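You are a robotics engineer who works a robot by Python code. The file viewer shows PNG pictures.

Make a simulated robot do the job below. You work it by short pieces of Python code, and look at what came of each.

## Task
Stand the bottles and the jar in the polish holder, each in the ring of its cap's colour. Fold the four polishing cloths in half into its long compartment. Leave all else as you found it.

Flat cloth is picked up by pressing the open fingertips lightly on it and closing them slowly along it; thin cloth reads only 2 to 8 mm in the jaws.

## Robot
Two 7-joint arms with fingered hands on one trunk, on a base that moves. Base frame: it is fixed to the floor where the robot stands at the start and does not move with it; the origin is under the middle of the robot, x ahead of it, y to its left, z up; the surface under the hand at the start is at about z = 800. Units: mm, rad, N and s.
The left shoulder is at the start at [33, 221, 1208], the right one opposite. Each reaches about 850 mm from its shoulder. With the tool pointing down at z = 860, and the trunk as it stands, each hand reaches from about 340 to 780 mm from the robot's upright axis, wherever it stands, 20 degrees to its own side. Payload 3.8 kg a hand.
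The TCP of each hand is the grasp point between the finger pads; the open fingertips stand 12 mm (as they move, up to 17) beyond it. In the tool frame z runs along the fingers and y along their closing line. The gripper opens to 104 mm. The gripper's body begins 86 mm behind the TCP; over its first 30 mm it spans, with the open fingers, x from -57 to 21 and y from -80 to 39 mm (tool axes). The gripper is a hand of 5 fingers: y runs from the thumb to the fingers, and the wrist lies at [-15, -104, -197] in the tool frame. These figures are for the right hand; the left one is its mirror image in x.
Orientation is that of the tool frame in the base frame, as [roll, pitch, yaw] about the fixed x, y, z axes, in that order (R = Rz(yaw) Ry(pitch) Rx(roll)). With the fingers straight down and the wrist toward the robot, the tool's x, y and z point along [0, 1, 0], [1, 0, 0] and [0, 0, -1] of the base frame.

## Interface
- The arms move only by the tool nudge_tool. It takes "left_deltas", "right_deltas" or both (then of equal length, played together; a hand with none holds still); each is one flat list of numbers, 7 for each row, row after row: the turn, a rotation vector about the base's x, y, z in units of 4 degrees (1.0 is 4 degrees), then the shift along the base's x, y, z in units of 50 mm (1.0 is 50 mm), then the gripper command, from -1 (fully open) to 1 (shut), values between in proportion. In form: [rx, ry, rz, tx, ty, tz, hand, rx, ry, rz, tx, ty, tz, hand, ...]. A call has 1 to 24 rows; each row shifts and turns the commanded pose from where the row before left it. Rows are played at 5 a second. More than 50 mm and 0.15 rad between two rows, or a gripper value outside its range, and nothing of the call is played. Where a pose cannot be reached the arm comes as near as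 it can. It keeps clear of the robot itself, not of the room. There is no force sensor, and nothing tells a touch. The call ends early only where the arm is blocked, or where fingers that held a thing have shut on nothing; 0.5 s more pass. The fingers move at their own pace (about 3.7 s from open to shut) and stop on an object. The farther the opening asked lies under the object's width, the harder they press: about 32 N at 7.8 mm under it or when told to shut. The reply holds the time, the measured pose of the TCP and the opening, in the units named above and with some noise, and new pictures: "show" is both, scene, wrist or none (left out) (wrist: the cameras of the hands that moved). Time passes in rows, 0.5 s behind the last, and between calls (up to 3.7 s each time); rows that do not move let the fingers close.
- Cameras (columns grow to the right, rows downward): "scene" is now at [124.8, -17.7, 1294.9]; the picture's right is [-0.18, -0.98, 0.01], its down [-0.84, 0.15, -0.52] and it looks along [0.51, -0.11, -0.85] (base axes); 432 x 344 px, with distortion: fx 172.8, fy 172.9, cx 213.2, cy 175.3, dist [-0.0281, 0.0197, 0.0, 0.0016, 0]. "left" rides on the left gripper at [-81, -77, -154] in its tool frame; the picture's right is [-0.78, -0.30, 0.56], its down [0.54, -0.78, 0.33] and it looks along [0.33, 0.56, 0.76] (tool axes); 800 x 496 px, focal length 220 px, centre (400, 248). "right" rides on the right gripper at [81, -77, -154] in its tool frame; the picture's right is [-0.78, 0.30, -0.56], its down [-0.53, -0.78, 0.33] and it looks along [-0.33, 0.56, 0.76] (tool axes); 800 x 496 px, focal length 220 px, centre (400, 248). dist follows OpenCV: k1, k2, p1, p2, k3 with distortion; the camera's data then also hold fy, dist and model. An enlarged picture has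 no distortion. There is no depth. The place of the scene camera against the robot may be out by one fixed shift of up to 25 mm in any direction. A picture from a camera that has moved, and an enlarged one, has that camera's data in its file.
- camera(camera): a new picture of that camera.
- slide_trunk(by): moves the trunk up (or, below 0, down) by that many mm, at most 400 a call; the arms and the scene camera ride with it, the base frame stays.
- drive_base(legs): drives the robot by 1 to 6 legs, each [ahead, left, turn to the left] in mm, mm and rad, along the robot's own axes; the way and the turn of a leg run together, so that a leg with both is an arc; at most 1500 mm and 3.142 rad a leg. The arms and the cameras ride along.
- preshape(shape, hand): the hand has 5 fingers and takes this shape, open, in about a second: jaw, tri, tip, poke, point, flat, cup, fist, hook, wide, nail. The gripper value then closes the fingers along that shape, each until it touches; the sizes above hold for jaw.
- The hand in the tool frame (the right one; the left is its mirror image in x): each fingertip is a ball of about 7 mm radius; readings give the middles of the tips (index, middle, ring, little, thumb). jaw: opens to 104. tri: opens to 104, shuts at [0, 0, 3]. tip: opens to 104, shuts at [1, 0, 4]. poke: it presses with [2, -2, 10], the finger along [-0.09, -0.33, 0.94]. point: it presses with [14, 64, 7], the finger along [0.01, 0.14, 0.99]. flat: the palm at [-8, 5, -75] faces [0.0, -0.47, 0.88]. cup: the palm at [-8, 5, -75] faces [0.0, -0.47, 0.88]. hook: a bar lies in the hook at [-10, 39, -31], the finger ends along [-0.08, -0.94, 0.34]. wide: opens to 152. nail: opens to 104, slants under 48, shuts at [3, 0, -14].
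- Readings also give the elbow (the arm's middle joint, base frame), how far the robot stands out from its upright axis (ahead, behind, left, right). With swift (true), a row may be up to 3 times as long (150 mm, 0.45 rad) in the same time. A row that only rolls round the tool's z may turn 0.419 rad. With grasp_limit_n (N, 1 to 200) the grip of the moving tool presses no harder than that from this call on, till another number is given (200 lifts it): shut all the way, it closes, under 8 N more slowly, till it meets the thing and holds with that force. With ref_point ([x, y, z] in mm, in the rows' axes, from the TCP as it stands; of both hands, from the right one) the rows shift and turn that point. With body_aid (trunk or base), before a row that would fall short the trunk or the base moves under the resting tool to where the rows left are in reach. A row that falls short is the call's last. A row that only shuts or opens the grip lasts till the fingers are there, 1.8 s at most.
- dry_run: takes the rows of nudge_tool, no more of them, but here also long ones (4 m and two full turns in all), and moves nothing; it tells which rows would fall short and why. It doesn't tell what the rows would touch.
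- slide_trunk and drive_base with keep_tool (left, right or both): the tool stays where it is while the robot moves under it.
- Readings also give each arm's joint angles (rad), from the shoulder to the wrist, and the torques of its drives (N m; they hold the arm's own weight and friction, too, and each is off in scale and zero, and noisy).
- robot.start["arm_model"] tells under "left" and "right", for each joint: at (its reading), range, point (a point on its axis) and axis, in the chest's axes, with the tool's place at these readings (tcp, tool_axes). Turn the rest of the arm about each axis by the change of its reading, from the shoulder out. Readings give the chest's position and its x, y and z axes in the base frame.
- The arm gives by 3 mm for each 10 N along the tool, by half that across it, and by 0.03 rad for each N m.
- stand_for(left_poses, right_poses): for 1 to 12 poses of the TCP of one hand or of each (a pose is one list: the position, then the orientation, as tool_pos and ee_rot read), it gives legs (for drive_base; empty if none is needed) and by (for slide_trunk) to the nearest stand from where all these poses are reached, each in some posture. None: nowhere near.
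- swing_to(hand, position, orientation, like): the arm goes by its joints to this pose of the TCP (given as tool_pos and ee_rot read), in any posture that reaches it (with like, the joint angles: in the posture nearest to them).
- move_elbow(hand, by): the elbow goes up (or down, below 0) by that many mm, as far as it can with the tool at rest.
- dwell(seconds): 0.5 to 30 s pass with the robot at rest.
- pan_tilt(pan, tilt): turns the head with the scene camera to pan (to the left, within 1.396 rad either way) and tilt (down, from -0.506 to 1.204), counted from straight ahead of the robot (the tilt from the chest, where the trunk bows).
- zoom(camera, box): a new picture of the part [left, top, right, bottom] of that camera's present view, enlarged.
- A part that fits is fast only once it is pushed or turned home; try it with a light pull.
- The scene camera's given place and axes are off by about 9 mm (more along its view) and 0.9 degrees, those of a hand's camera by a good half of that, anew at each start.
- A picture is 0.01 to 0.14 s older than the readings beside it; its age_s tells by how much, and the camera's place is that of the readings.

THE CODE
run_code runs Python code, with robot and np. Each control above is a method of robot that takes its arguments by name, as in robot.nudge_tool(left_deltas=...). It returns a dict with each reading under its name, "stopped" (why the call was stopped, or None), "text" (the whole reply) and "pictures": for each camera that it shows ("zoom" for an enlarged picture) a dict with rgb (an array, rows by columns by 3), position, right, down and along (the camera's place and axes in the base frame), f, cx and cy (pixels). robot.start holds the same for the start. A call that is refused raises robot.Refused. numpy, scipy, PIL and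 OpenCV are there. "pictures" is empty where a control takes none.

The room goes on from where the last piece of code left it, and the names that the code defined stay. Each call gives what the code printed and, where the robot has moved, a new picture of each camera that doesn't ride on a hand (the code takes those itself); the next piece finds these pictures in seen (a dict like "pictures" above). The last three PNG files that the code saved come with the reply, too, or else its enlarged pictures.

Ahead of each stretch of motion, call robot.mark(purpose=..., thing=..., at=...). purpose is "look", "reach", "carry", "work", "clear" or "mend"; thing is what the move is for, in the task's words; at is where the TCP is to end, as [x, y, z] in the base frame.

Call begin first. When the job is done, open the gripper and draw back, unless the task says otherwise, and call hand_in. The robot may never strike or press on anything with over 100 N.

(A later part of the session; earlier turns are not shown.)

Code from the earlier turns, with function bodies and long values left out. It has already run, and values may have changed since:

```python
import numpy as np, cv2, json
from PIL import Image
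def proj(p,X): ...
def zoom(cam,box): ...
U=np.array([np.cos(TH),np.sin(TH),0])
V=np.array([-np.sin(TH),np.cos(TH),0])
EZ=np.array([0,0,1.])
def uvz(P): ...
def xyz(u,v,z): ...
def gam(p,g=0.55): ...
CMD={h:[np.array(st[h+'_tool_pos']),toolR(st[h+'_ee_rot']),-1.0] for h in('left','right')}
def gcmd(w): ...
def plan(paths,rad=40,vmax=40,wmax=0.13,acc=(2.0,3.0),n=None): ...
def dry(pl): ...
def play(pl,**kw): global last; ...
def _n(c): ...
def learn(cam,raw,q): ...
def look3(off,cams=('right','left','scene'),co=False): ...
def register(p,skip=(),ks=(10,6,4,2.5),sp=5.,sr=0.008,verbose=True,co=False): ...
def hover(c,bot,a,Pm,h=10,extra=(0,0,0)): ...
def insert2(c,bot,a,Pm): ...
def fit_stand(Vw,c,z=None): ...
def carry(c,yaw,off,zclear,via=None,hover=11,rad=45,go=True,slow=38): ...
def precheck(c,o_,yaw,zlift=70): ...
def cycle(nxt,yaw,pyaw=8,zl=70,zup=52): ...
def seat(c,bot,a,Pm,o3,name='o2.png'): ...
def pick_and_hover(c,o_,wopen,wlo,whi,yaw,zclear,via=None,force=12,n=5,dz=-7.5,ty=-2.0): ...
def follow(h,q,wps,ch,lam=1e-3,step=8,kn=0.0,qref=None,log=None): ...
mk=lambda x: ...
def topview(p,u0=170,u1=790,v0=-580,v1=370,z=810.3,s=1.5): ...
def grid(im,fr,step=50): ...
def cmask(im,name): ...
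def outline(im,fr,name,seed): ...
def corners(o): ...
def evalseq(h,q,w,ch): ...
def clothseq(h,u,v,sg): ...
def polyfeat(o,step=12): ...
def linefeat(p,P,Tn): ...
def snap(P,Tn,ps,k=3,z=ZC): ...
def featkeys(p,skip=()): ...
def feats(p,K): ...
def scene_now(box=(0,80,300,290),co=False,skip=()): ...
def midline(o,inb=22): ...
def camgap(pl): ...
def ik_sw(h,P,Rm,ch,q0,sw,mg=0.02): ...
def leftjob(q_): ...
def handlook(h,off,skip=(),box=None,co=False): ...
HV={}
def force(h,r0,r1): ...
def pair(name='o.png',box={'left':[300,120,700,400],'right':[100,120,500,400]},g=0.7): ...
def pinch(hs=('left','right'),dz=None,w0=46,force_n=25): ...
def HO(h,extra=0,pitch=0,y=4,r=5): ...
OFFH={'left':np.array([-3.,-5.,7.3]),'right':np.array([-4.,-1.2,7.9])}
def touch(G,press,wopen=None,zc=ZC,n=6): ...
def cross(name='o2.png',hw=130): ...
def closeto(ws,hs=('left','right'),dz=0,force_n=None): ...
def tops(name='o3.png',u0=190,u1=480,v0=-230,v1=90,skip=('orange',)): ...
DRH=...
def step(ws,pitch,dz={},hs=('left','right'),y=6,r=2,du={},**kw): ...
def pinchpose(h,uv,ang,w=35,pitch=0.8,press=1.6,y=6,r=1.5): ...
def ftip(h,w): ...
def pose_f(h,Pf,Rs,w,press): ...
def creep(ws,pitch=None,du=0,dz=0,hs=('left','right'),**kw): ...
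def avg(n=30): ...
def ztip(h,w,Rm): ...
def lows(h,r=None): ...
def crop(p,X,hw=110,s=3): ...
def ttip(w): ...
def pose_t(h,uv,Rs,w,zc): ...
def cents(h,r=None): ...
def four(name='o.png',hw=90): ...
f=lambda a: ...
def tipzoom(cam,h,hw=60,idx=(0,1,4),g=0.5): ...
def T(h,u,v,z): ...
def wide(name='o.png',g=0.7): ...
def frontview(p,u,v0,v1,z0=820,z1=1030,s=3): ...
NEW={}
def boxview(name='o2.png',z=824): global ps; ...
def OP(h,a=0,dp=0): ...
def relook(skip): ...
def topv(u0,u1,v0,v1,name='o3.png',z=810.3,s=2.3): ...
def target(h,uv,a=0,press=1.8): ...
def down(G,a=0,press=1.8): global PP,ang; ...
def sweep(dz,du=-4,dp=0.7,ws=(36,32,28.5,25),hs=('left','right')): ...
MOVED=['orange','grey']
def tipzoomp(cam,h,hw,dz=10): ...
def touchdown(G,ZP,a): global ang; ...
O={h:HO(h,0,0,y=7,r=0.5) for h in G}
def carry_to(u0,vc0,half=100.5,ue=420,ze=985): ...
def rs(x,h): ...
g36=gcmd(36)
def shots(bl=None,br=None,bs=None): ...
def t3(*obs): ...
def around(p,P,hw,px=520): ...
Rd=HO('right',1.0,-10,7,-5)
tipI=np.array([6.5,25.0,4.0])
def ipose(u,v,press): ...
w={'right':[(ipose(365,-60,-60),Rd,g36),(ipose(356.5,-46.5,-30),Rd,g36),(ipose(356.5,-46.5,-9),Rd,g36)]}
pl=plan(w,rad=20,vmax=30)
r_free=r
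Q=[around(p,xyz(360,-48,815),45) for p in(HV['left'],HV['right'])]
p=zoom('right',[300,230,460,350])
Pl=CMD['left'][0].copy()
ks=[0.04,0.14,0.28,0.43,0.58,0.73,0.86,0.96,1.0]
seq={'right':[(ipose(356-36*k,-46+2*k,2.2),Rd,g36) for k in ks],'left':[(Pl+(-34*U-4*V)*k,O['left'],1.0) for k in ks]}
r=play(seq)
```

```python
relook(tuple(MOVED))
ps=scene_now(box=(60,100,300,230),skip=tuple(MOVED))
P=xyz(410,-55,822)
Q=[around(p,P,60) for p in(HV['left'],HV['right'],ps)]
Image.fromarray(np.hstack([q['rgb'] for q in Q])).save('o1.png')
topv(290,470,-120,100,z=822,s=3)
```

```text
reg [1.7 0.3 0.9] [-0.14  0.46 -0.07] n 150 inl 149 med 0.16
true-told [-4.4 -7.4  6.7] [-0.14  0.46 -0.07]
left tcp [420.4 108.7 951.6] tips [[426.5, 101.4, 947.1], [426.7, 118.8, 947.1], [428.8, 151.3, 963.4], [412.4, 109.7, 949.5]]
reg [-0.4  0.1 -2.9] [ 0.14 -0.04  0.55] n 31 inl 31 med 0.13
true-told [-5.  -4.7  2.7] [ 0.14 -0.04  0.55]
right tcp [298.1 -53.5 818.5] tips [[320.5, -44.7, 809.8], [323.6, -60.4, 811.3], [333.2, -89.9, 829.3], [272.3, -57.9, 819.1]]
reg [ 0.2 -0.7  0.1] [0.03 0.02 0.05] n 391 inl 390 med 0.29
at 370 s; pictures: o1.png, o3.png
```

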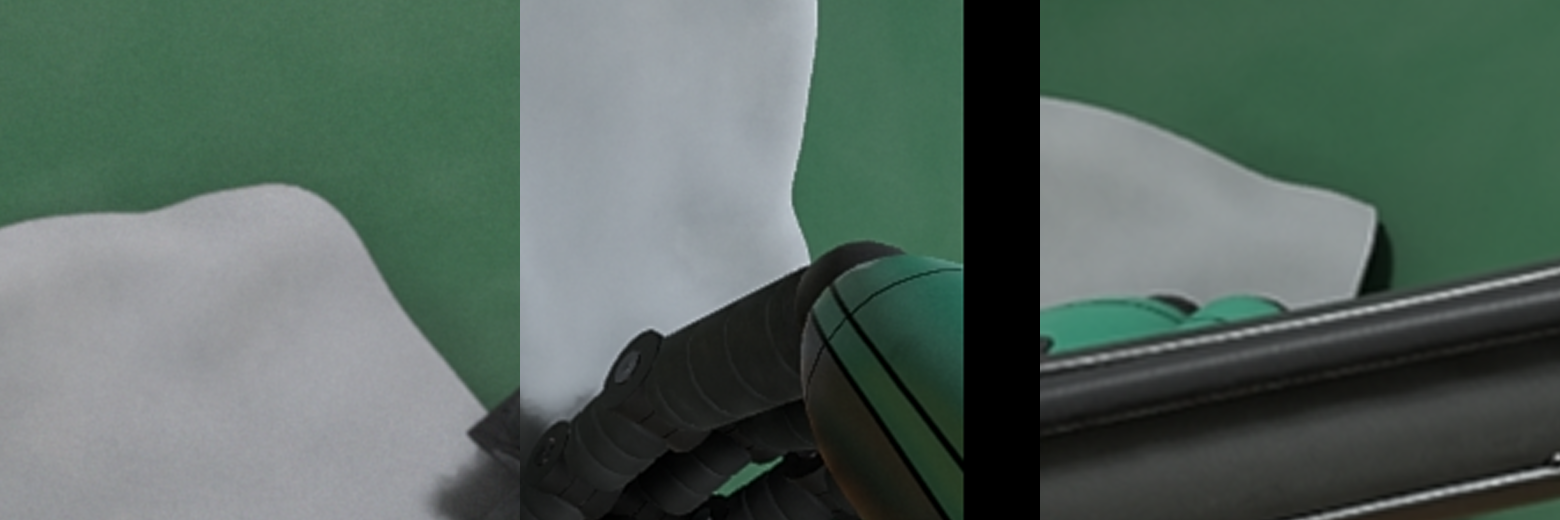

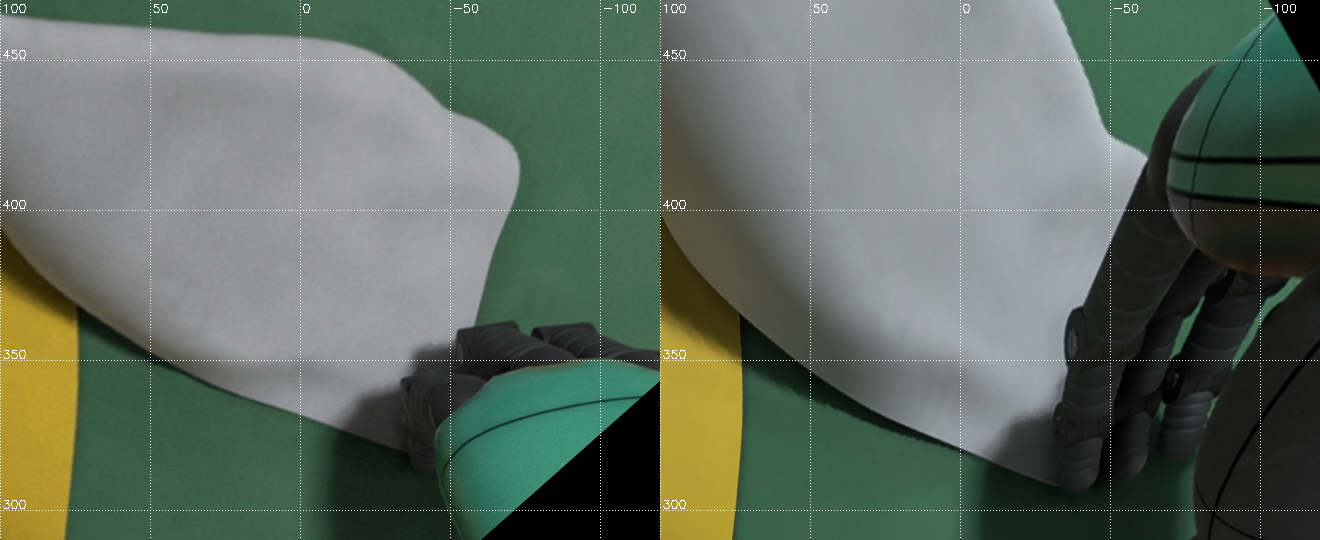

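```python
Pl=CMD['left'][0].copy()
ks=[0.0,0.1,0.3,0.52,0.74,0.92,1.0]
seq={'right':[(ipose(320-26*k,-44+1*k,3.2+0.7*k),Rd,g36) for k in ks],'left':[(Pl+(-16*U-5*V)*k,O['left'],1.0) for k in ks]}
d=dry(seq)
r=play(seq);print(force('right',r_free,r).round(1),cents('right'))
relook(tuple(MOVED))
topv(270,470,-120,100,z=822,s=3)
```

```text
right [282.0, -19.8, 816.1] err [ 1.5 -0.7  1.8] [ 0.3 -0.4 -0.1] open 32.6 elbow [259.0, -361.0, 1041.1] q [1.03, -0.19, -1.623, 1.478, 0.475, -1.639, 1.491] tq [6.42, -5.33, 4.26, 4.61, 0.52, -0.19, -0.05]
left [396.6, 151.1, 944.7] err [ 0.2 -0.1 -0.3] [ 0.1  0.1 -0.2] open 2.4 elbow [-16.1, 265.0, 1207.1] q [1.112, 1.613, -1.237, 2.096, 1.185, -0.791, 0.515] tq [6.54, 5.6, 5.95, -1.61, -0.46, 0.8, 0.1]
t 371.9 stopped None chest [-20.5, -251.5, 1209.6] base [-11.7, -250.6, 0.103]
[3.9 1.8 4.3] [808.2 809.2 814.8 827.1 816.3]
reg [2.  0.3 1.2] [-0.12  0.45 -0.06] n 152 inl 152 med 0.16
true-told [-4.2 -7.3  7. ] [-0.12  0.45 -0.06]
left tcp [404.8 103.9 951.7] tips [[410.9, 96.7, 947.1], [411.1, 114.1, 947.2], [413.2, 146.6, 963.5], [396.8, 104.9, 949.6]]
reg [ 0.7 -1.   1. ] [ 0.   -0.16  0.57] n 46 inl 42 med 0.18
true-told [-3.5 -6.2  7. ] [ 0.   -0.16  0.57]
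right tcp [274.5 -53.7 823.1] tips [[296.0, -44.4, 815.0], [300.1, -60.6, 816.0], [309.4, -90.2, 833.9], [248.7, -57.9, 823.4]]
at 372 s; pictures: scene, o3.png
```

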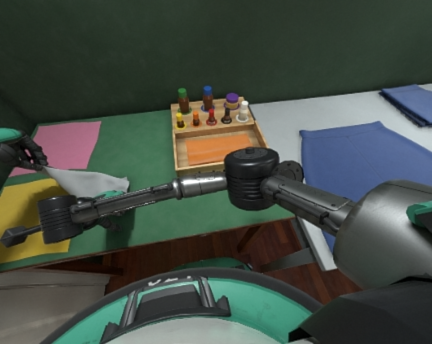

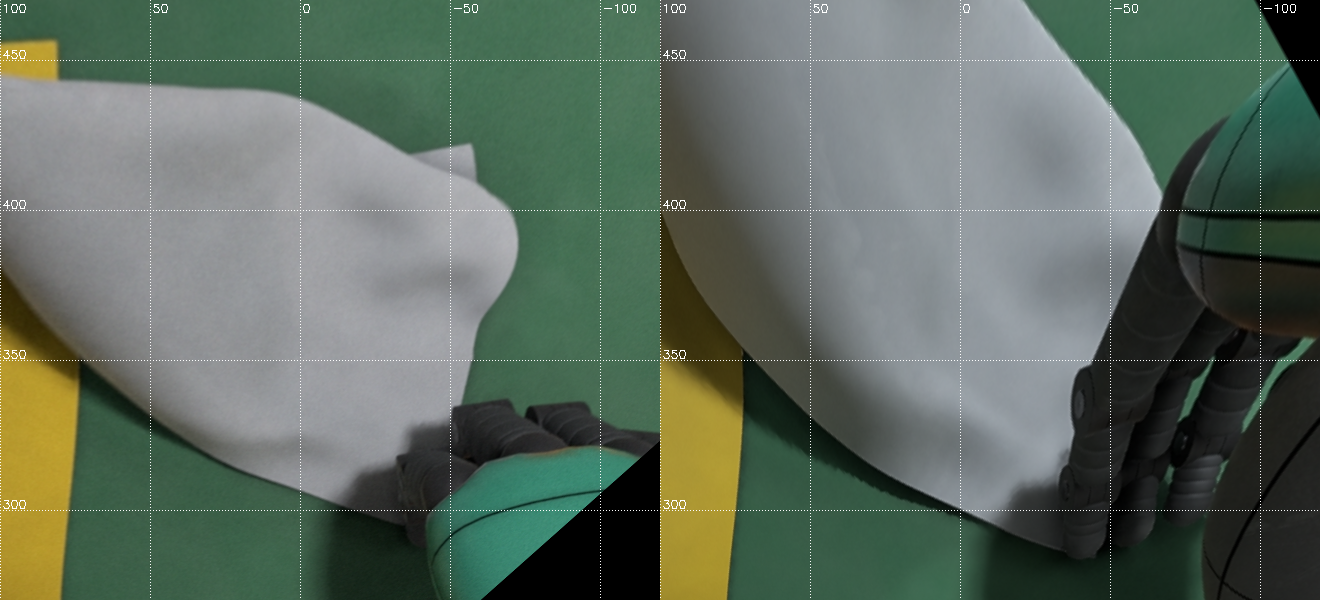

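```python
OFFH['right']=np.array([-5.,-5.,5.]);OFFH['left']=NEW['left'].copy()
P0=CMD['right'][0].copy();g44=gcmd(46)
Rp=OP('right',1.0)
w={'right':[(P0+[0,0,30],Rd,g36),(T('right',340,-85,900),Rp,g44),(T('right',392,-95,905),Rp,g44)]}
pl=plan(w,rad=20,vmax=28)
print(camgap({'left':[CMD['left']]*len(pl['right']),'right':pl['right']}));dry(pl)
robot.mark(purpose="reach",thing="grey polishing cloth",at=[float(x) for x in T('right',392,-50,828)])
r=play(pl)
relook(tuple(MOVED))
ps=scene_now(box=(60,100,300,230),skip=tuple(MOVED))
P=xyz(365,-55,822)
Q=[around(p,P,85) for p in(HV['left'],HV['right'],ps)]
Image.fromarray(np.hstack([q['rgb'] for q in Q])).save('o1.png')
```

```text
[160, 143, 128, 114, 104, 92, 81, 77, 76]
right [404.6, -51.3, 900.0] err [ 0.1 -0.9  0. ] [-0.   0.1 -0. ] open 42.8 elbow [303.2, -422.0, 1081.1] q [1.199, 0.037, -1.489, 1.627, 0.457, -1.536, 1.401] tq [10.12, -2.93, 6.93, 4.54, -0.9, 0.02, 0.1]
t 374.7 stopped None chest [-20.5, -251.5, 1209.6] base [-11.7, -250.6, 0.103]
reg [1.2 0.4 0.5] [-0.12  0.45 -0.05] n 156 inl 155 med 0.15
true-told [-4.1 -7.3  6.8] [-0.12  0.45 -0.05]
left tcp [404.3 104.5 952.1] tips [[410.4, 97.2, 947.5], [410.5, 114.7, 947.6], [412.7, 147.2, 963.9], [396.3, 105.5, 950.0]]
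reg [-1.5 -0.3 -0.6] [-0.16 -0.36  0.49] n 109 inl 109 med 0.22
true-told [-5.  -4.9  5.1] [-0.16 -0.36  0.49]
right tcp [392.  -95.8 905.1] tips [[421.3, -85.8, 902.2], [423.0, -102.6, 902.5], [430.2, -133.1, 918.0], [361.9, -101.8, 899.7]]
reg [ 0.3 -0.4  0.2] [0.02 0.02 0.02] n 375 inl 375 med 0.27
at 375 s; pictures: scene, o1.png
```

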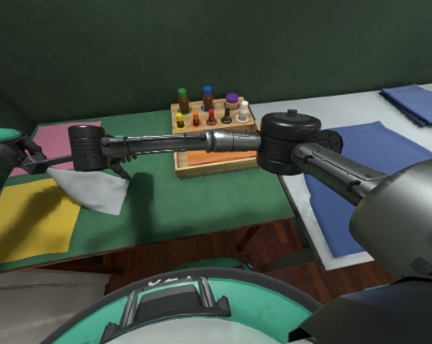

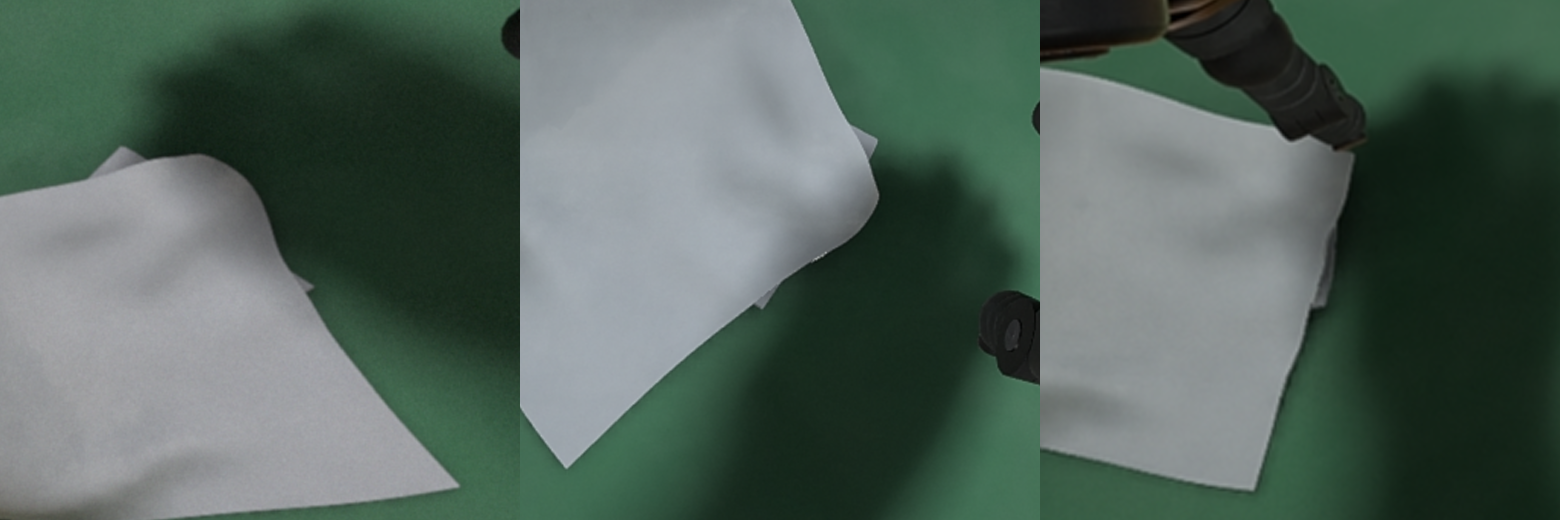

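```python
def greyc(q):
    im=cv2.GaussianBlur(q['rgb'],(0,0),1.2).astype(float);m=((im[...,1]-im[...,0])/(im[...,1]+im[...,0]+1)<0.14)&(im.sum(2)>120)
    n,lab,st,_=cv2.connectedComponentsWithStats(m.astype(np.uint8));k=1+np.argmax(st[1:,4])
    c=max(cv2.findContours((lab==k).astype(np.uint8),cv2.RETR_EXTERNAL,cv2.CHAIN_APPROX_NONE)[0],key=len)[:,0].astype(float);return c
def seg(c,a,b):
    i=np.argmin(np.linalg.norm(c-a,axis=1));j=np.argmin(np.linalg.norm(c-b,axis=1));n=len(c)
    s1=c[np.arange(i,i+(j-i)%n+1)%n];s2=c[np.arange(i,i-(i-j)%n-1,-1)%n];return s1 if len(s1)<len(s2) else s2
def dirs(p,xy):
    d=np.array(p['along'])+np.outer((xy[:,0]-p['cx'])/p['f'],p['right'])+np.outer((xy[:,1]-p['cy'])/p['f'],p['down']);return d/np.linalg.norm(d,axis=1)[:,None]
sl=seg(greyc(Q[0]),[459,487],[150,160]);sr=seg(greyc(Q[1]),[47,468],[335,128])
dl=dirs(Q[0],sl);dr=dirs(Q[1],sr);ol=np.array(Q[0]['position']);orr=np.array(Q[1]['position']);bl=ol-orr
E=[]
for i in range(0,len(sr),12):
    n=np.cross(bl,dr[i]);n/=np.linalg.norm(n);e=dl@n;j=np.argmin(np.abs(e))
    X,res=t3((Q[0],*sl[j]),(Q[1],*sr[i]));E.append(X);print(sr[i],sl[j],X,res)
print('C',t3((Q[0],124,147),(Q[1],357,140)));print('crease',t3((Q[0],314,287),(Q[1],242,308),(Q[2],286,307)));print('B',t3((Q[0],459,487),(Q[1],47,468),(Q[2],215,490)));print('A',t3((Q[1],358,195),(Q[2],313,155)))
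```

```text
[ 47. 468.] [459. 484.] [292.7 -43.5 813.4] [0.0, 0.0]
[ 59. 457.] [449. 472.] [296.  -44.1 813.7] [0.1, 0.1]
[ 71. 445.] [438. 460.] [299.4 -44.6 814.1] [0.0, 0.0]
[ 83. 434.] [427. 448.] [302.8 -45.4 813.6] [0.0, 0.0]
[ 95. 422.] [416. 436.] [306.4 -45.9 814.1] [0.0, 0.0]
[107. 411.] [405. 424.] [310.  -46.7 813.5] [0.0, 0.0]
[119. 400.] [394. 411.] [313.7 -47.5 813.5] [0.1, 0.1]
[131. 388.] [384. 399.] [317.5 -47.9 815. ] [0.0, 0.0]
[143. 377.] [373. 386.] [321.4 -48.8 814.9] [0.1, 0.1]
[155. 367.] [364. 374.] [325.  -49.7 815.2] [0.0, 0.0]
[167. 357.] [354. 362.] [328.8 -50.8 814.6] [0.0, 0.0]
[179. 347.] [345. 350.] [332.6 -51.8 815. ] [0.0, 0.0]
[191. 337.] [335. 337.] [336.8 -52.9 814.8] [0.1, 0.1]
[203. 328.] [327. 325.] [340.6 -54.2 815. ] [0.0, 0.0]
[215. 319.] [320. 313.] [344.3 -55.3 816.2] [0.0, 0.0]
[227. 309.] [312. 300.] [348.2 -56.3 818. ] [0.0, 0.0]
[239. 308.] [313. 289.] [350.7 -59.4 816.7] [0.0, 0.0]
[249. 301.] [306. 279.] [354.2 -60.7 816.1] [0.0, 0.0]
[256. 289.] [292. 270.] [358.4 -60.3 816.3] [0.0, 0.0]
[267. 278.] [284. 258.] [362.2 -60.6 819.8] [0.1, 0.1]
[279. 270.] [278. 245.] [366.  -62.1 821.3] [0.0, 0.0]
[291. 263.] [273. 232.] [369.8 -63.9 822.4] [0.1, 0.1]
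[303. 257.] [269. 220.] [373.4 -65.9 823.1] [0.0, 0.0]
[315. 248.] [264. 207.] [376.9 -66.8 827. ] [0.1, 0.1]
[327. 241.] [258. 194.] [381.1 -68.8 827.3] [0.0, 0.0]
[339. 231.] [248. 180.] [386.2 -70.2 827.8] [0.0, 0.0]
[348. 219.] [235. 169.] [391.1 -70.3 828.9] [0.0, 0.0]
[356. 207.] [218. 159.] [397.5 -70.7 826.3] [0.0, 0.0]
[359. 195.] [206. 154.] [400.2 -68.5 829.9] [0.0, 0.0]
[356. 183.] [157. 156.] [420.2 -71.4 792.9] [0.0, 0.0]
[352. 171.] [156. 157.] [414.2 -64.2 812.4] [0.1, 0.1]
[350. 159.] [150. 157.] [412.1 -59.3 823.6] [0.0, 0.0]
[356. 147.] [189. 153.] [393.  -51.6 870. ] [0.8, 0.8]
[354. 136.] [189. 153.] [390.2 -48.  880. ] [0.8, 0.8]
[342. 130.] [213. 157.] [380.  -42.9 899.2] [0.1, 0.1]
C (array([421.6, -57.6, 820.6]), [0.0, 0.0])
crease (array([351.5, -60.9, 813.3]), [0.3, 0.5, 0.4])
B (array([292.3, -43.6, 810.8]), [0.3, 0.4, 0.1])
A (array([402.7, -69.3, 823. ]), [0.3, 0.3])
at 375 s; pictures: none, as the robot has not moved
```

```python
import matplotlib
def hf(cams,u0,u1,v0,v1,zs,s=1.5,win=7):
    uu,vv=np.meshgrid(np.arange(u1,u0,-1/s),np.arange(v1,v0,-1/s),indexing='ij')
    G_=[cv2.GaussianBlur(np.log(p['rgb'].astype(np.float32).mean(2)+5),(0,0),1.5) for p in cams];C=[]
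    for z in zs:
        X=(uu[...,None]*U+vv[...,None]*V+z*EZ).reshape(-1,3);I=[]
        for p,g in zip(cams,G_):
            uv=proj(p,X).reshape(*uu.shape,2).astype(np.float32);a=cv2.remap(g,uv[...,0],uv[...,1],cv2.INTER_LINEAR)
            a=cv2.GaussianBlur(a,(0,0),1.2*s)-cv2.GaussianBlur(a,(0,0),4*s);I.append(np.tanh(a/0.02))
        b=lambda x:cv2.GaussianBlur(x,(0,0),win*s);c=0
        for i,j in((0,1),(0,2),(1,2)): c=c+b(I[i]*I[j])/np.sqrt(b(I[i]**2)*b(I[j]**2)+1e-9)
        C.append(c/3)
    C=np.array(C);return uu,vv,zs[C.argmax(0)],C.max(0)
uu,vv,Z,Cq=hf([HV['left'],HV['right'],ps],300,440,-80,40,np.arange(808,900,1.0),win=5)
for v in(-60,-50,-40,-30,-20,-10,0,15):
    j=np.argmin(abs(vv[0]-v));print(v,[ '%d(%.1f)'%(Z[np.argmin(abs(uu[:,0]-u)),j],Cq[np.argmin(abs(uu[:,0]-u)),j]) for u in range(340,421,10)])
# silhouettes
for nm,p in(('L',HV['left']),('R',HV['right']),('S',ps)):
    for v in(-50,-40,-30,-20,0):
        o=[]
        for z in(825,840,855):
            us=np.arange(370,470,0.5);X=us[:,None]*U+v*V+z*EZ;uv=proj(p,X).astype(np.float32)
            c=cv2.remap(p['rgb'],uv[None,:,0],uv[None,:,1],cv2.INTER_LINEAR)[0].astype(float);g=(c[:,1]-c[:,0])/(c[:,1]+c[:,0]+1)>0.14
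            o.append(us[np.argmax(g)] if g.any() else None)
        print(nm,v,o)
```

```text
Traceback (most recent call last):
  File "code179", line 1, in <module>
    import matplotlib
ModuleNotFoundError: No module named 'matplotlib'
at 375 s; pictures: none, as the robot has not moved
```

```python
def hf(cams,u0,u1,v0,v1,zs,s=1.5,win=7):
    uu,vv=np.meshgrid(np.arange(u1,u0,-1/s),np.arange(v1,v0,-1/s),indexing='ij')
    G_=[cv2.GaussianBlur(np.log(p['rgb'].astype(np.float32).mean(2)+5),(0,0),1.5) for p in cams];C=[]
    for z in zs:
        X=(uu[...,None]*U+vv[...,None]*V+z*EZ).reshape(-1,3);I=[]
        for p,g in zip(cams,G_):
            uv=proj(p,X).reshape(*uu.shape,2).astype(np.float32);a=cv2.remap(g,uv[...,0],uv[...,1],cv2.INTER_LINEAR)
            a=cv2.GaussianBlur(a,(0,0),1.2*s)-cv2.GaussianBlur(a,(0,0),4*s);I.append(np.tanh(a/0.02))
        b=lambda x:cv2.GaussianBlur(x,(0,0),win*s);c=0
        for i,j in((0,1),(0,2),(1,2)): c=c+b(I[i]*I[j])/np.sqrt(b(I[i]**2)*b(I[j]**2)+1e-9)
        C.append(c/3)
    C=np.array(C);return uu,vv,zs[C.argmax(0)],C.max(0)
uu,vv,Z,Cq=hf([HV['left'],HV['right'],ps],300,440,-80,40,np.arange(808,900,1.0),win=5)
for v in(-60,-50,-40,-30,-20,-10,0,15):
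    j=np.argmin(abs(vv[0]-v));print(v,[ '%d(%.1f)'%(Z[np.argmin(abs(uu[:,0]-u)),j],Cq[np.argmin(abs(uu[:,0]-u)),j]) for u in range(340,421,10)])
for nm,p in(('L',HV['left']),('R',HV['right']),('S',ps)):
    for v in(-50,-40,-30,-20,0):
        o=[]
        for z in(825,840,855):
            us=np.arange(370,470,0.5);X=us[:,None]*U+v*V+z*EZ;uv=proj(p,X).astype(np.float32)
            c=cv2.remap(p['rgb'],uv[None,:,0],uv[None,:,1],cv2.INTER_LINEAR)[0].astype(float);g=(c[:,1]-c[:,0])/(c[:,1]+c[:,0]+1)>0.14
            o.append(float(us[np.argmax(g)]) if g.any() else None)
        print(nm,v,o)
Image.fromarray(np.hstack([grid(*topview(p,330,460,-90,50,z=835,s=3.6),step=20) for p in(HV['left'],HV['right'],ps)])).save('o1.png')
```

```text
-60 ['814(0.9)', '815(0.9)', '815(0.9)', '821(0.8)', '825(0.9)', '827(0.9)', '826(0.9)', '826(0.7)', '819(0.5)']
-50 ['813(0.9)', '816(1.0)', '816(1.0)', '823(0.9)', '826(0.9)', '833(1.0)', '827(0.9)', '812(0.8)', '809(0.5)']
-40 ['814(1.0)', '816(1.0)', '818(1.0)', '821(0.9)', '830(0.8)', '835(0.9)', '837(0.9)', '830(0.8)', '822(0.7)']
-30 ['814(0.7)', '815(0.8)', '820(0.9)', '821(0.9)', '828(0.9)', '834(0.9)', '842(0.9)', '832(0.9)', '815(0.9)']
-20 ['812(0.6)', '855(0.5)', '822(0.8)', '823(0.9)', '827(0.9)', '833(1.0)', '848(1.0)', '850(1.0)', '820(0.8)']
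-10 ['812(0.8)', '821(0.7)', '822(0.8)', '828(0.9)', '829(0.8)', '847(0.9)', '847(1.0)', '853(1.0)', '853(0.9)']
0 ['818(0.9)', '817(0.7)', '899(0.4)', '831(0.6)', '836(0.7)', '845(0.8)', '847(0.9)', '860(0.9)', '853(0.9)']
15 ['825(0.8)', '831(0.6)', '833(0.8)', '836(0.8)', '841(0.7)', '851(0.7)', '852(0.7)', '864(0.7)', '868(0.9)']
L -50 [421.0, 417.0, 402.0]
L -40 [419.5, 415.0, 411.0]
L -30 [425.0, 417.5, 410.5]
L -20 [431.0, 423.5, 416.5]
L 0 [440.5, 433.5, 426.5]
R -50 [419.0, 411.5, 404.0]
R -40 [420.5, 412.0, 404.0]
R -30 [425.5, 417.5, 409.0]
R -20 [432.0, 423.5, 415.0]
R 0 [443.5, 435.0, 426.5]
S -50 [446.5, 408.0, 400.0]
S -40 [419.5, 411.5, 404.5]
S -30 [423.5, 416.5, 410.0]
S -20 [428.5, 422.0, 415.5]
S 0 [440.0, 433.0, 426.0]
at 375 s; pictures: o1.png
```

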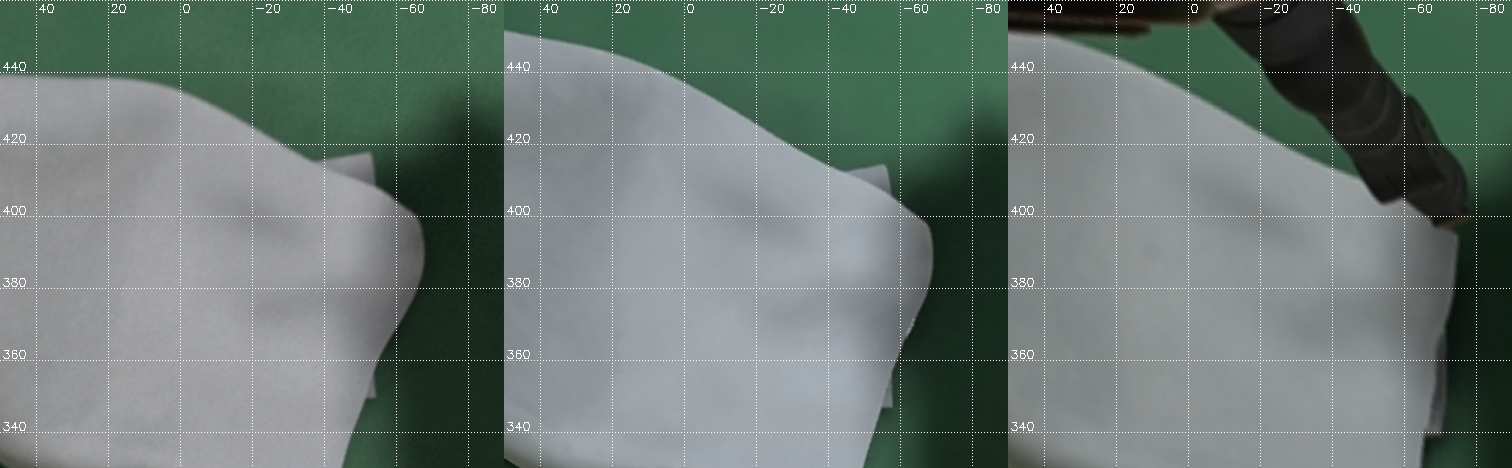

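```python
OFFH['right']=np.array([-5.,-5.,5.])
Rq=HO('right',0,-22,4,14);M=xyz(409.5,-31,834)
Pq=M-OFFH['right']-DRH['right']@Rq@[0,0,4]
tips=np.array([[6.5,25,4],[-10.1,25.2,3.8],[-28.7,25.7,-.4],[-42.2,27.3,-12.1],[-.3,-25.8,4]])
print(uvz(Pq+OFFH['right']+tips@Rq.T).round(1))
w={'right':[(Pq-Rq[:,2]*48,Rq,g36),(Pq-Rq[:,2]*12,Rq,g36)]}
pl=plan(w,rad=15,vmax=22,wmax=0.1)
def camhand(pl):
    "distance of the right camera to the left hand's box"
    out=[];PL,RL,_=CMD['left']
    for P,Rr,g in pl['right']:
        c=RL.T@(P+Rr@[85,-83,-163.]-PL);lo=np.array([-24,-80,-200]);hi=np.array([58,45,11]);out.append(int(np.linalg.norm(np.maximum(0,np.maximum(lo-c,c-hi)))))
    return out
print(camgap({'left':[CMD['left']]*len(pl['right']),'right':pl['right']}),camhand(pl),camhand({'right':[(Pq,Rq,1)]}))
dry({'right':pl['right']+[(Pq,Rq,g36)]})
```

```text
[[432.7 -23.1 826.1]
 [432.6 -39.3 822.5]
 [434.3 -58.2 821.9]
 [439.9 -73.8 828.8]
 [385.6 -33.  843.6]]
[72, 65, 67, 78, 95, 113, 114, 116, 116] [117, 109, 101, 94, 87, 84, 77, 75, 74] [72]
at 375 s; pictures: scene
```

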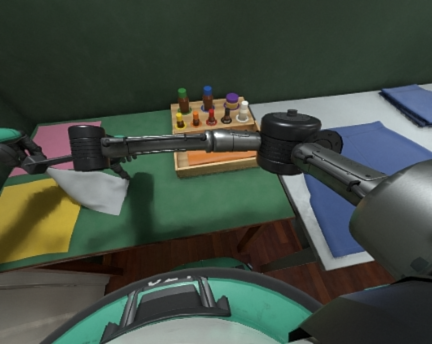

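```python
d=dry({'right':pl['right']+[(Pq,Rq,g36)]});print(d)
if 'every row' in d:
    robot.mark(purpose="reach",thing="grey polishing cloth",at=[float(x) for x in Pq])
    r=play(pl)
    relook(tuple(MOVED))
    Q=[around(p,xyz(408,-35,835),60) for p in(HV['left'],HV['right'])]
    Image.fromarray(np.hstack([q['rgb'] for q in Q])).save('o1.png')
```

```text
every row is in reach
right fingertips at the last pose, as now bent (base frame): [[442.0, 25.0, 819.0], [443.0, 8.0, 815.0], [446.0, -9.0, 815.0], [455.0, -24.0, 822.0], [387.0, 8.0, 840.0]]
right [421.2, 11.3, 843.3] err [-0.7 -0.9 -0.1] [-0.1 -0.1  0.1] open 37.0 elbow [293.0, -361.0, 1101.0] q [1.258, -0.176, -1.515, 1.016, 1.002, -1.182, 1.297] tq [11.34, -4.15, 5.86, 3.49, -0.31, 0.27, 0.04]
t 376.9 stopped None chest [-20.7, -251.6, 1210.4] base [-11.7, -250.6, 0.103]
reg [ 1.3  0.6 -2.5] [-0.07  0.19 -0.03] n 123 inl 118 med 0.2
true-told [-3.4 -6.9  4.1] [-0.07  0.19 -0.03]
left tcp [405.2 104.8 949.2] tips [[411.3, 97.5, 944.7], [411.5, 114.9, 944.7], [413.6, 147.5, 961.0], [397.2, 105.8, 947.1]]
reg [-2.2 -0.6  0.9] [-0.17 -0.3   0.59] n 75 inl 75 med 0.3
true-told [-5.8 -6.   6.1] [-0.17 -0.3   0.59]
right tcp [413.8 -36.2 849.4] tips [[435.2, -27.3, 837.7], [434.6, -45.1, 834.0], [443.7, -77.4, 839.7], [389.4, -36.9, 856.1]]
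at 377 s; pictures: scene, o1.png
```

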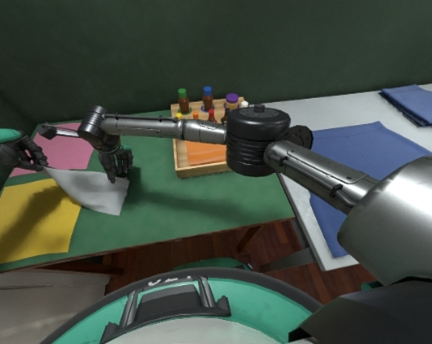

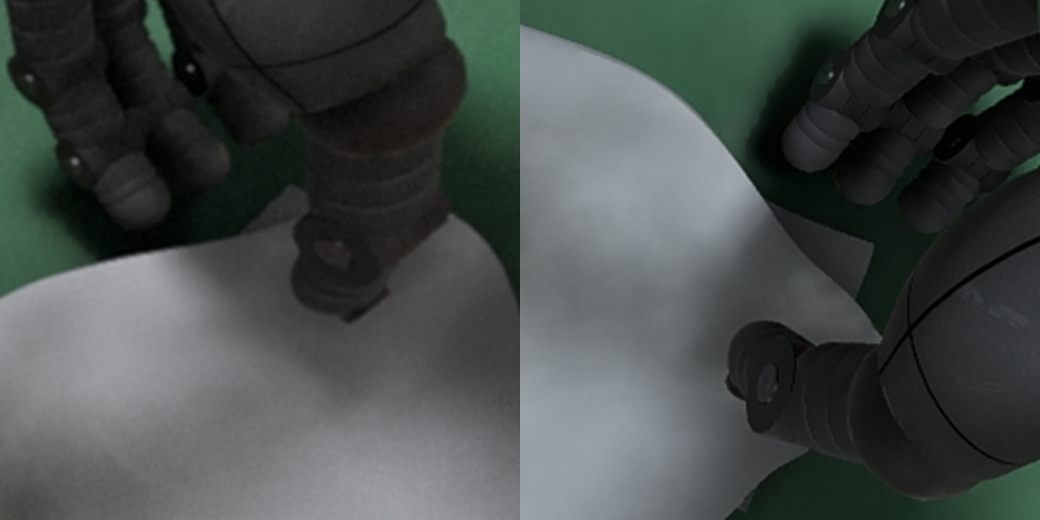

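```python
def pl_(p,a,b):
    d=dirs(p,np.array([a,b],float));n=np.cross(d[0],d[1]);n/=np.linalg.norm(n);return n,n@np.array(p['position'])
n1,c1=pl_(Q[0],(291,186),(243,231));n2,c2=pl_(Q[1],(353,243),(250,204))
for v in(-57,-50,-40,-30): print(uvz(np.linalg.solve(np.array([n1,n2,V]),[c1,c2,v])).round(1))
print('C',t3((Q[0],291,186),(Q[1],353,243)))
```

```text
[423.8 -57.  817.7]
[422.7 -50.  817.7]
[421.2 -40.  817.7]
[419.7 -30.  817.7]
C (array([424.1, -57.8, 816.9]), [0.5, 0.5])
at 377 s; pictures: none, as the robot has not moved
```

```python
OFFH['right']=NEW['right'].copy()
Pq=M-OFFH['right']-DRH['right']@Rq@[0,0,4]+np.array([0.5,0.7,0.3]);P0=CMD['right'][0].copy()
seq={'right':[(P0+(Pq-P0)*k,Rq,g36) for k in(0.4,0.8,1,1)]+[(Pq,Rq,1.0)]*2}
r=play(seq,grasp_limit_n=8);print(r['right_fingertips'])
r=robot.dwell(seconds=0.5);last=r;print(r['right_opening'],r['right_fingertips'])
a=zoom('left',[430,260,640,440]);b=zoom('right',[290,210,480,370])
Image.fromarray(np.vstack([gam(a,0.8)['rgb'],gam(b,0.8)['rgb']])).save('o1.png')
```

```text
right [418.0, 15.3, 831.2] err [-0.4 -0.7 -0.6] [-0.1 -0.1  0.1] open 0.0 elbow [288.9, -355.0, 1095.9] q [1.237, -0.197, -1.525, 0.981, 0.988, -1.161, 1.293] tq [12.01, -4.2, 6.02, 3.68, -0.24, 0.19, 0.05]
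t 380.2 stopped None chest [-20.7, -251.5, 1210.4] base [-11.7, -250.6, 0.103]
[[6.4, 3.5, 3.7], [-11.1, 4.3, 5.2], [-28.7, 0.0, 1.0], [-43.4, 1.0, -11.9], [-0.3, -11.0, 3.3]]
0.0 [[6.4, 3.5, 3.7], [-11.1, 4.3, 5.2], [-28.7, 0.0, 1.0], [-43.4, 1.0, -11.9], [-0.3, -11.0, 3.3]]
at 381 s; pictures: scene, o1.png
```

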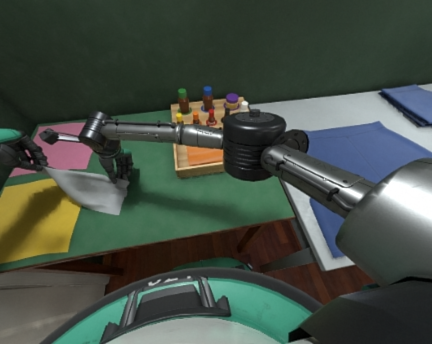

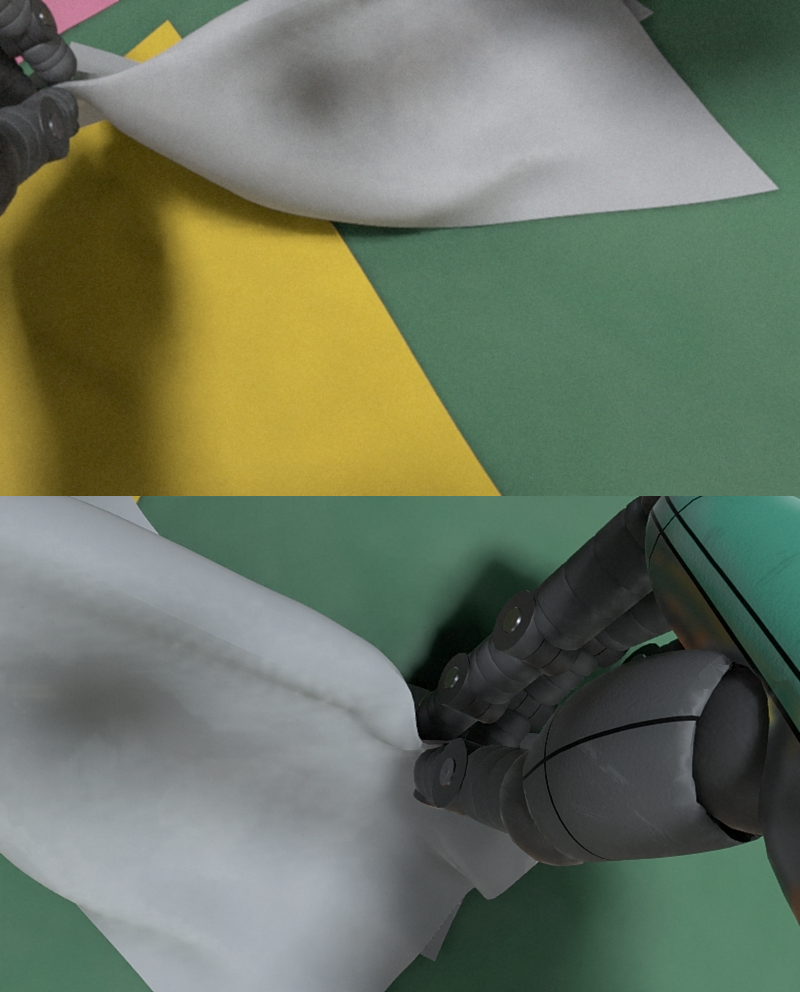

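```python
OFFH['left']=np.array([-4.1,-7.3,6.5]);OFFH['right']=np.array([-5.3,-5.3,5.5])
Rf=HO('right',0,0,10,9)
def tp(h,u,v,z,Rs): return xyz(u,v,z)-OFFH[h]-Rs@[0,0,4]
Rm=HO('right',0,-15,7,14)
w={'right':[(tp('right',409,-33,846,Rq),Rq,1.0),(tp('right',407,-45,875,Rm),Rm,1.0)]}
pl=plan(w,rad=8,vmax=8,wmax=0.05)
print(camgap({'left':[CMD['left']]*len(pl['right']),'right':pl['right']}),camhand(pl))
robot.mark(purpose="carry",thing="grey polishing cloth",at=[float(x) for x in w['right'][-1][0]])
r=play(pl);print(r['right_fingertips'])
a=zoom('left',[480,150,800,400]);b=zoom('right',[200,170,520,420])
Image.fromarray(np.vstack([gam(a,0.8)['rgb'],gam(b,0.8)['rgb']])).save('o1.png')
```

```text
[119, 116, 112, 104, 97, 91, 86, 83, 82] [71, 73, 75, 79, 83, 87, 90, 92, 93]
right [415.9, -0.5, 872.2] err [-0.1 -0.9 -1. ] [0.  0.2 0. ] open 0.0 elbow [306.9, -392.9, 1105.9] q [1.292, -0.059, -1.527, 1.271, 0.897, -1.206, 1.384] tq [12.2, -3.58, 7.45, 3.02, -0.31, 0.15, 0.06]
t 383.2 stopped None chest [-20.7, -251.6, 1210.4] base [-11.7, -250.6, 0.103]
[[6.8, 3.2, 4.2], [-11.1, 4.3, 5.2], [-28.7, 0.0, 1.0], [-43.4, 1.0, -11.9], [-0.3, -11.0, 3.3]]
at 384 s; pictures: scene, o1.png
```

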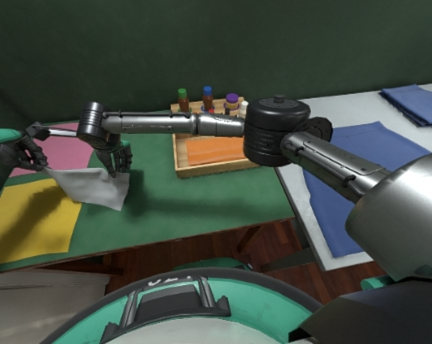

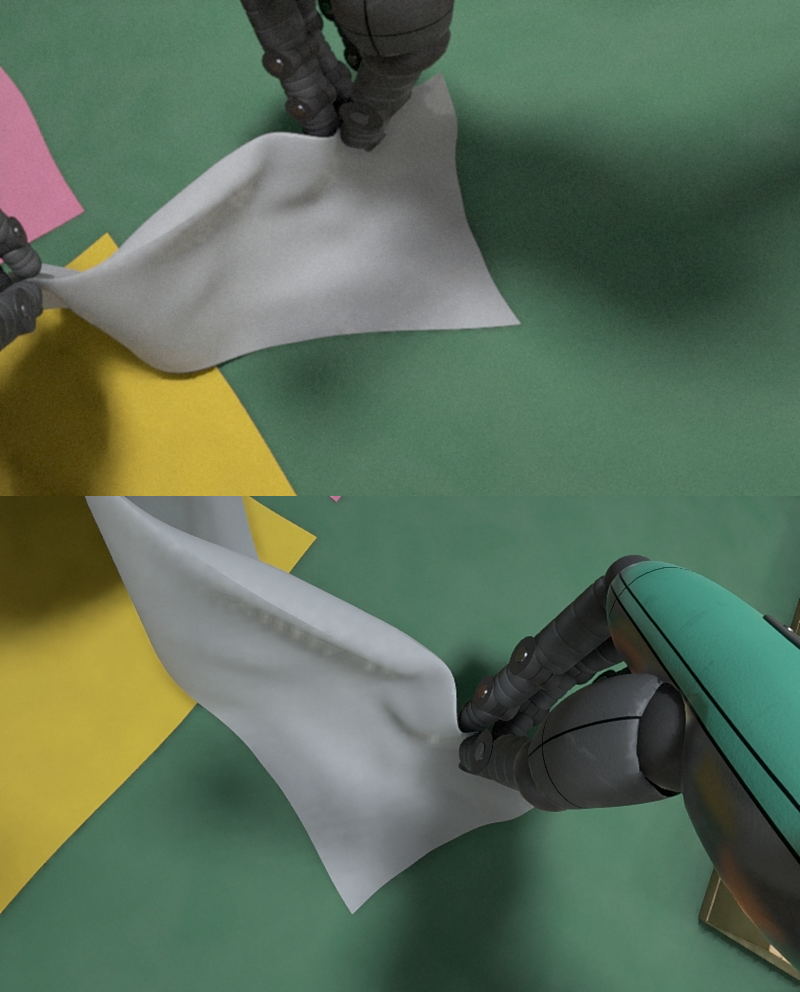

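```python
Rm2=HO('right',0,-6,9,12)
w={'right':[(tp('right',408,-76,930,Rm2),Rm2,1.0),(tp('right',412,-112,985,Rf),Rf,1.0)],
   'left':[(tp('left',405,92,955,O['left']),O['left'],1.0),(tp('left',412,60,985,O['left']),O['left'],1.0)]}
pl=plan(w,rad=15,vmax=14,wmax=0.05)
print(camgap(pl),[int(np.linalg.norm(a[0]+OFFH['left']+a[1]@[0,0,4]-b[0]-OFFH['right']-b[1]@[0,0,4])) for a,b in zip(pl['left'],pl['right'])]);d=dry(pl);print(d)
```

```text
[79, 74, 69, 65, 63, 62, 62, 60, 60, 59, 59, 59] [165, 165, 165, 166, 167, 168, 169, 170, 170, 171, 171, 171]
every row is in reach
left fingertips at the last pose, as now bent (base frame): [[414.0, 102.0, 978.0], [413.0, 119.0, 978.0], [409.0, 136.0, 982.0], [412.0, 151.0, 994.0], [400.0, 108.0, 980.0]]
right fingertips at the last pose, as now bent (base frame): [[427.0, -58.0, 980.0], [432.0, -75.0, 977.0], [433.0, -93.0, 978.0], [439.0, -109.0, 988.0], [416.0, -68.0, 979.0]]
at 387 s; pictures: scene
```

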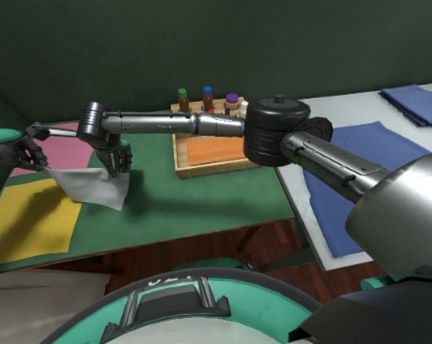

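```python
robot.mark(purpose="carry",thing="grey polishing cloth",at=[float(x) for x in w['right'][-1][0]])
r=play(pl);print(r['right_fingertips'],r['left_fingertips'])
relook(tuple(MOVED))
ps=scene_now(box=(40,80,300,230),skip=tuple(MOVED))
Q=[around(p,xyz(412,-35,925),165) for p in(HV['left'],HV['right'],ps)]
Image.fromarray(np.hstack([q['rgb'] for q in Q])).save('o1.png')
Image.fromarray(np.hstack([frontview(p,412,-190,120,z0=820,z1=1020,s=1.7) for p in(HV['left'],HV['right'],ps)])).save('o2.png')
```

```text
right [426.3, -66.0, 982.9] err [-0.3 -0.4 -0.6] [ 0.1  0.2 -0. ] open 0.0 elbow [332.2, -466.9, 1161.1] q [1.487, 0.201, -1.504, 1.747, 0.808, -1.372, 1.463] tq [11.04, -0.15, 7.99, 1.52, -0.73, 0.08, 0.1]
left [408.1, 107.7, 982.5] err [ 0.  -0.5  0. ] [ 0.1  0.1 -0.2] open 2.4 elbow [6.1, 265.1, 1198.9] q [1.164, 1.531, -1.159, 2.162, 1.161, -0.963, 0.621] tq [7.28, 4.98, 5.73, -1.6, -0.63, 0.76, 0.15]
t 390.2 stopped None chest [-20.5, -251.6, 1210.0] base [-11.7, -250.6, 0.103]
[[6.8, 3.2, 4.2], [-10.9, 2.7, 5.2], [-28.7, 0.0, 1.0], [-43.4, 1.0, -11.9], [-0.1, -10.0, 4.0]] [[-6.4, 6.9, 4.6], [10.9, 4.9, 4.4], [28.2, 0.7, 0.6], [43.3, 2.9, -12.1], [0.0, -8.1, 2.1]]
reg [-0.2  1.3  0. ] [-0.09  0.32 -0.05] n 185 inl 180 med 0.23
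true-told [-5.1 -6.3  6. ] [-0.09  0.32 -0.05]
left tcp [411.1  60.6 988.5] tips [[417.1, 53.4, 983.9], [417.3, 70.8, 984.0], [419.4, 103.3, 1000.3], [403.0, 61.6, 986.4]]
reg [-0.5 -0.1 -1.9] [-0.32 -0.16  0.53] n 151 inl 149 med 0.15
true-told [-5.  -5.5  4. ] [-0.32 -0.16  0.53]
right tcp [ 412.1 -113.2  986.9] tips [[413.9, -105.4, 983.8], [416.4, -122.5, 980.0], [420.8, -157.1, 991.8], [402.1, -114.4, 983.0]]
reg [0.1 0.8 0.4] [-0.04  0.03 -0.04] n 398 inl 397 med 0.32
at 391 s; pictures: scene, o1.png, o2.png
```

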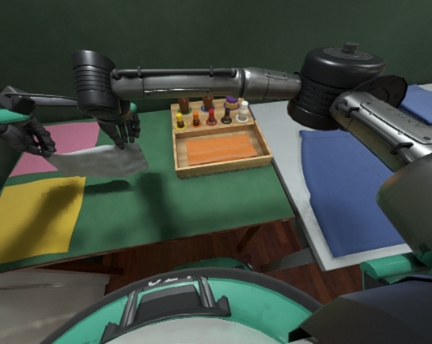

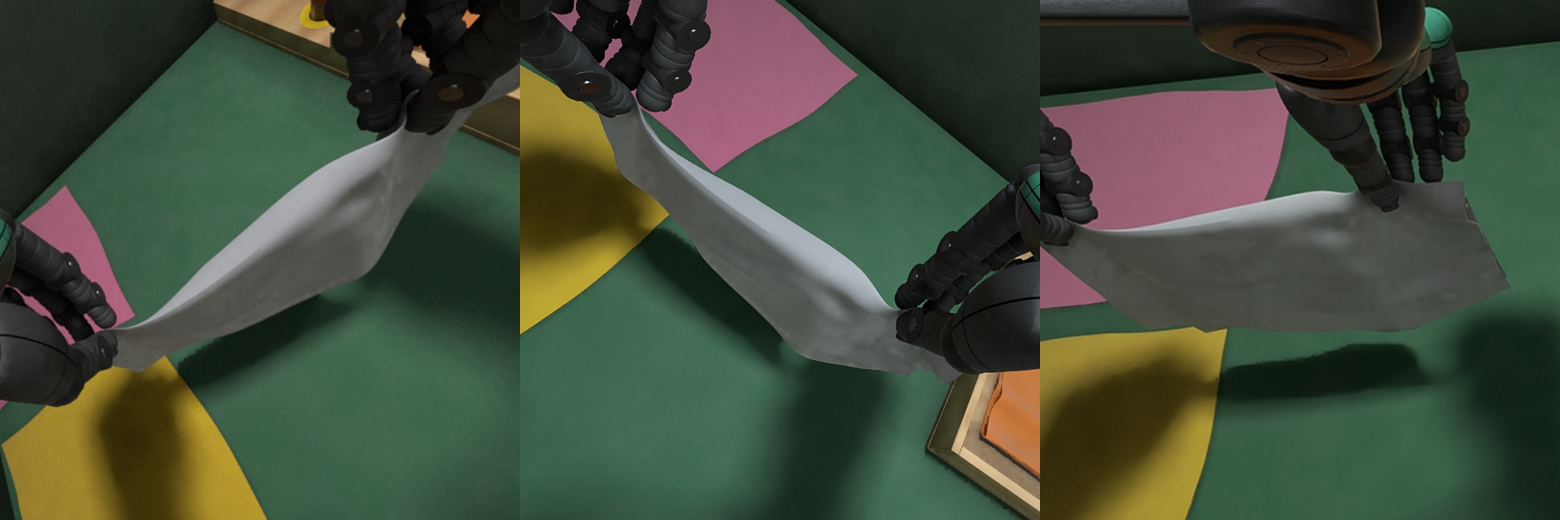

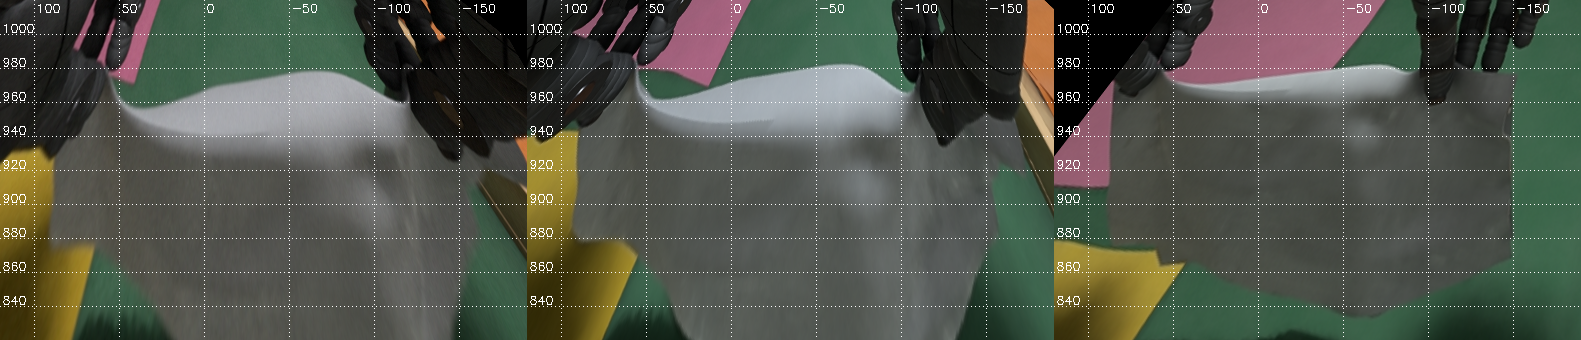

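```python
Q=[around(ps,xyz(412,-135,915),70),around(ps,xyz(412,65,900),70),around(HV['left'],xyz(412,65,890),60),around(HV['right'],xyz(412,65,890),60),around(HV['left'],xyz(412,-135,880),70),around(HV['right'],xyz(412,-135,880),70)]
I=[gam(q,0.7)['rgb'] for q in Q]
Image.fromarray(np.vstack([np.hstack(I[:3]),np.hstack(I[3:])])).save('o1.png')
```

```text
at 391 s; pictures: o1.png
```

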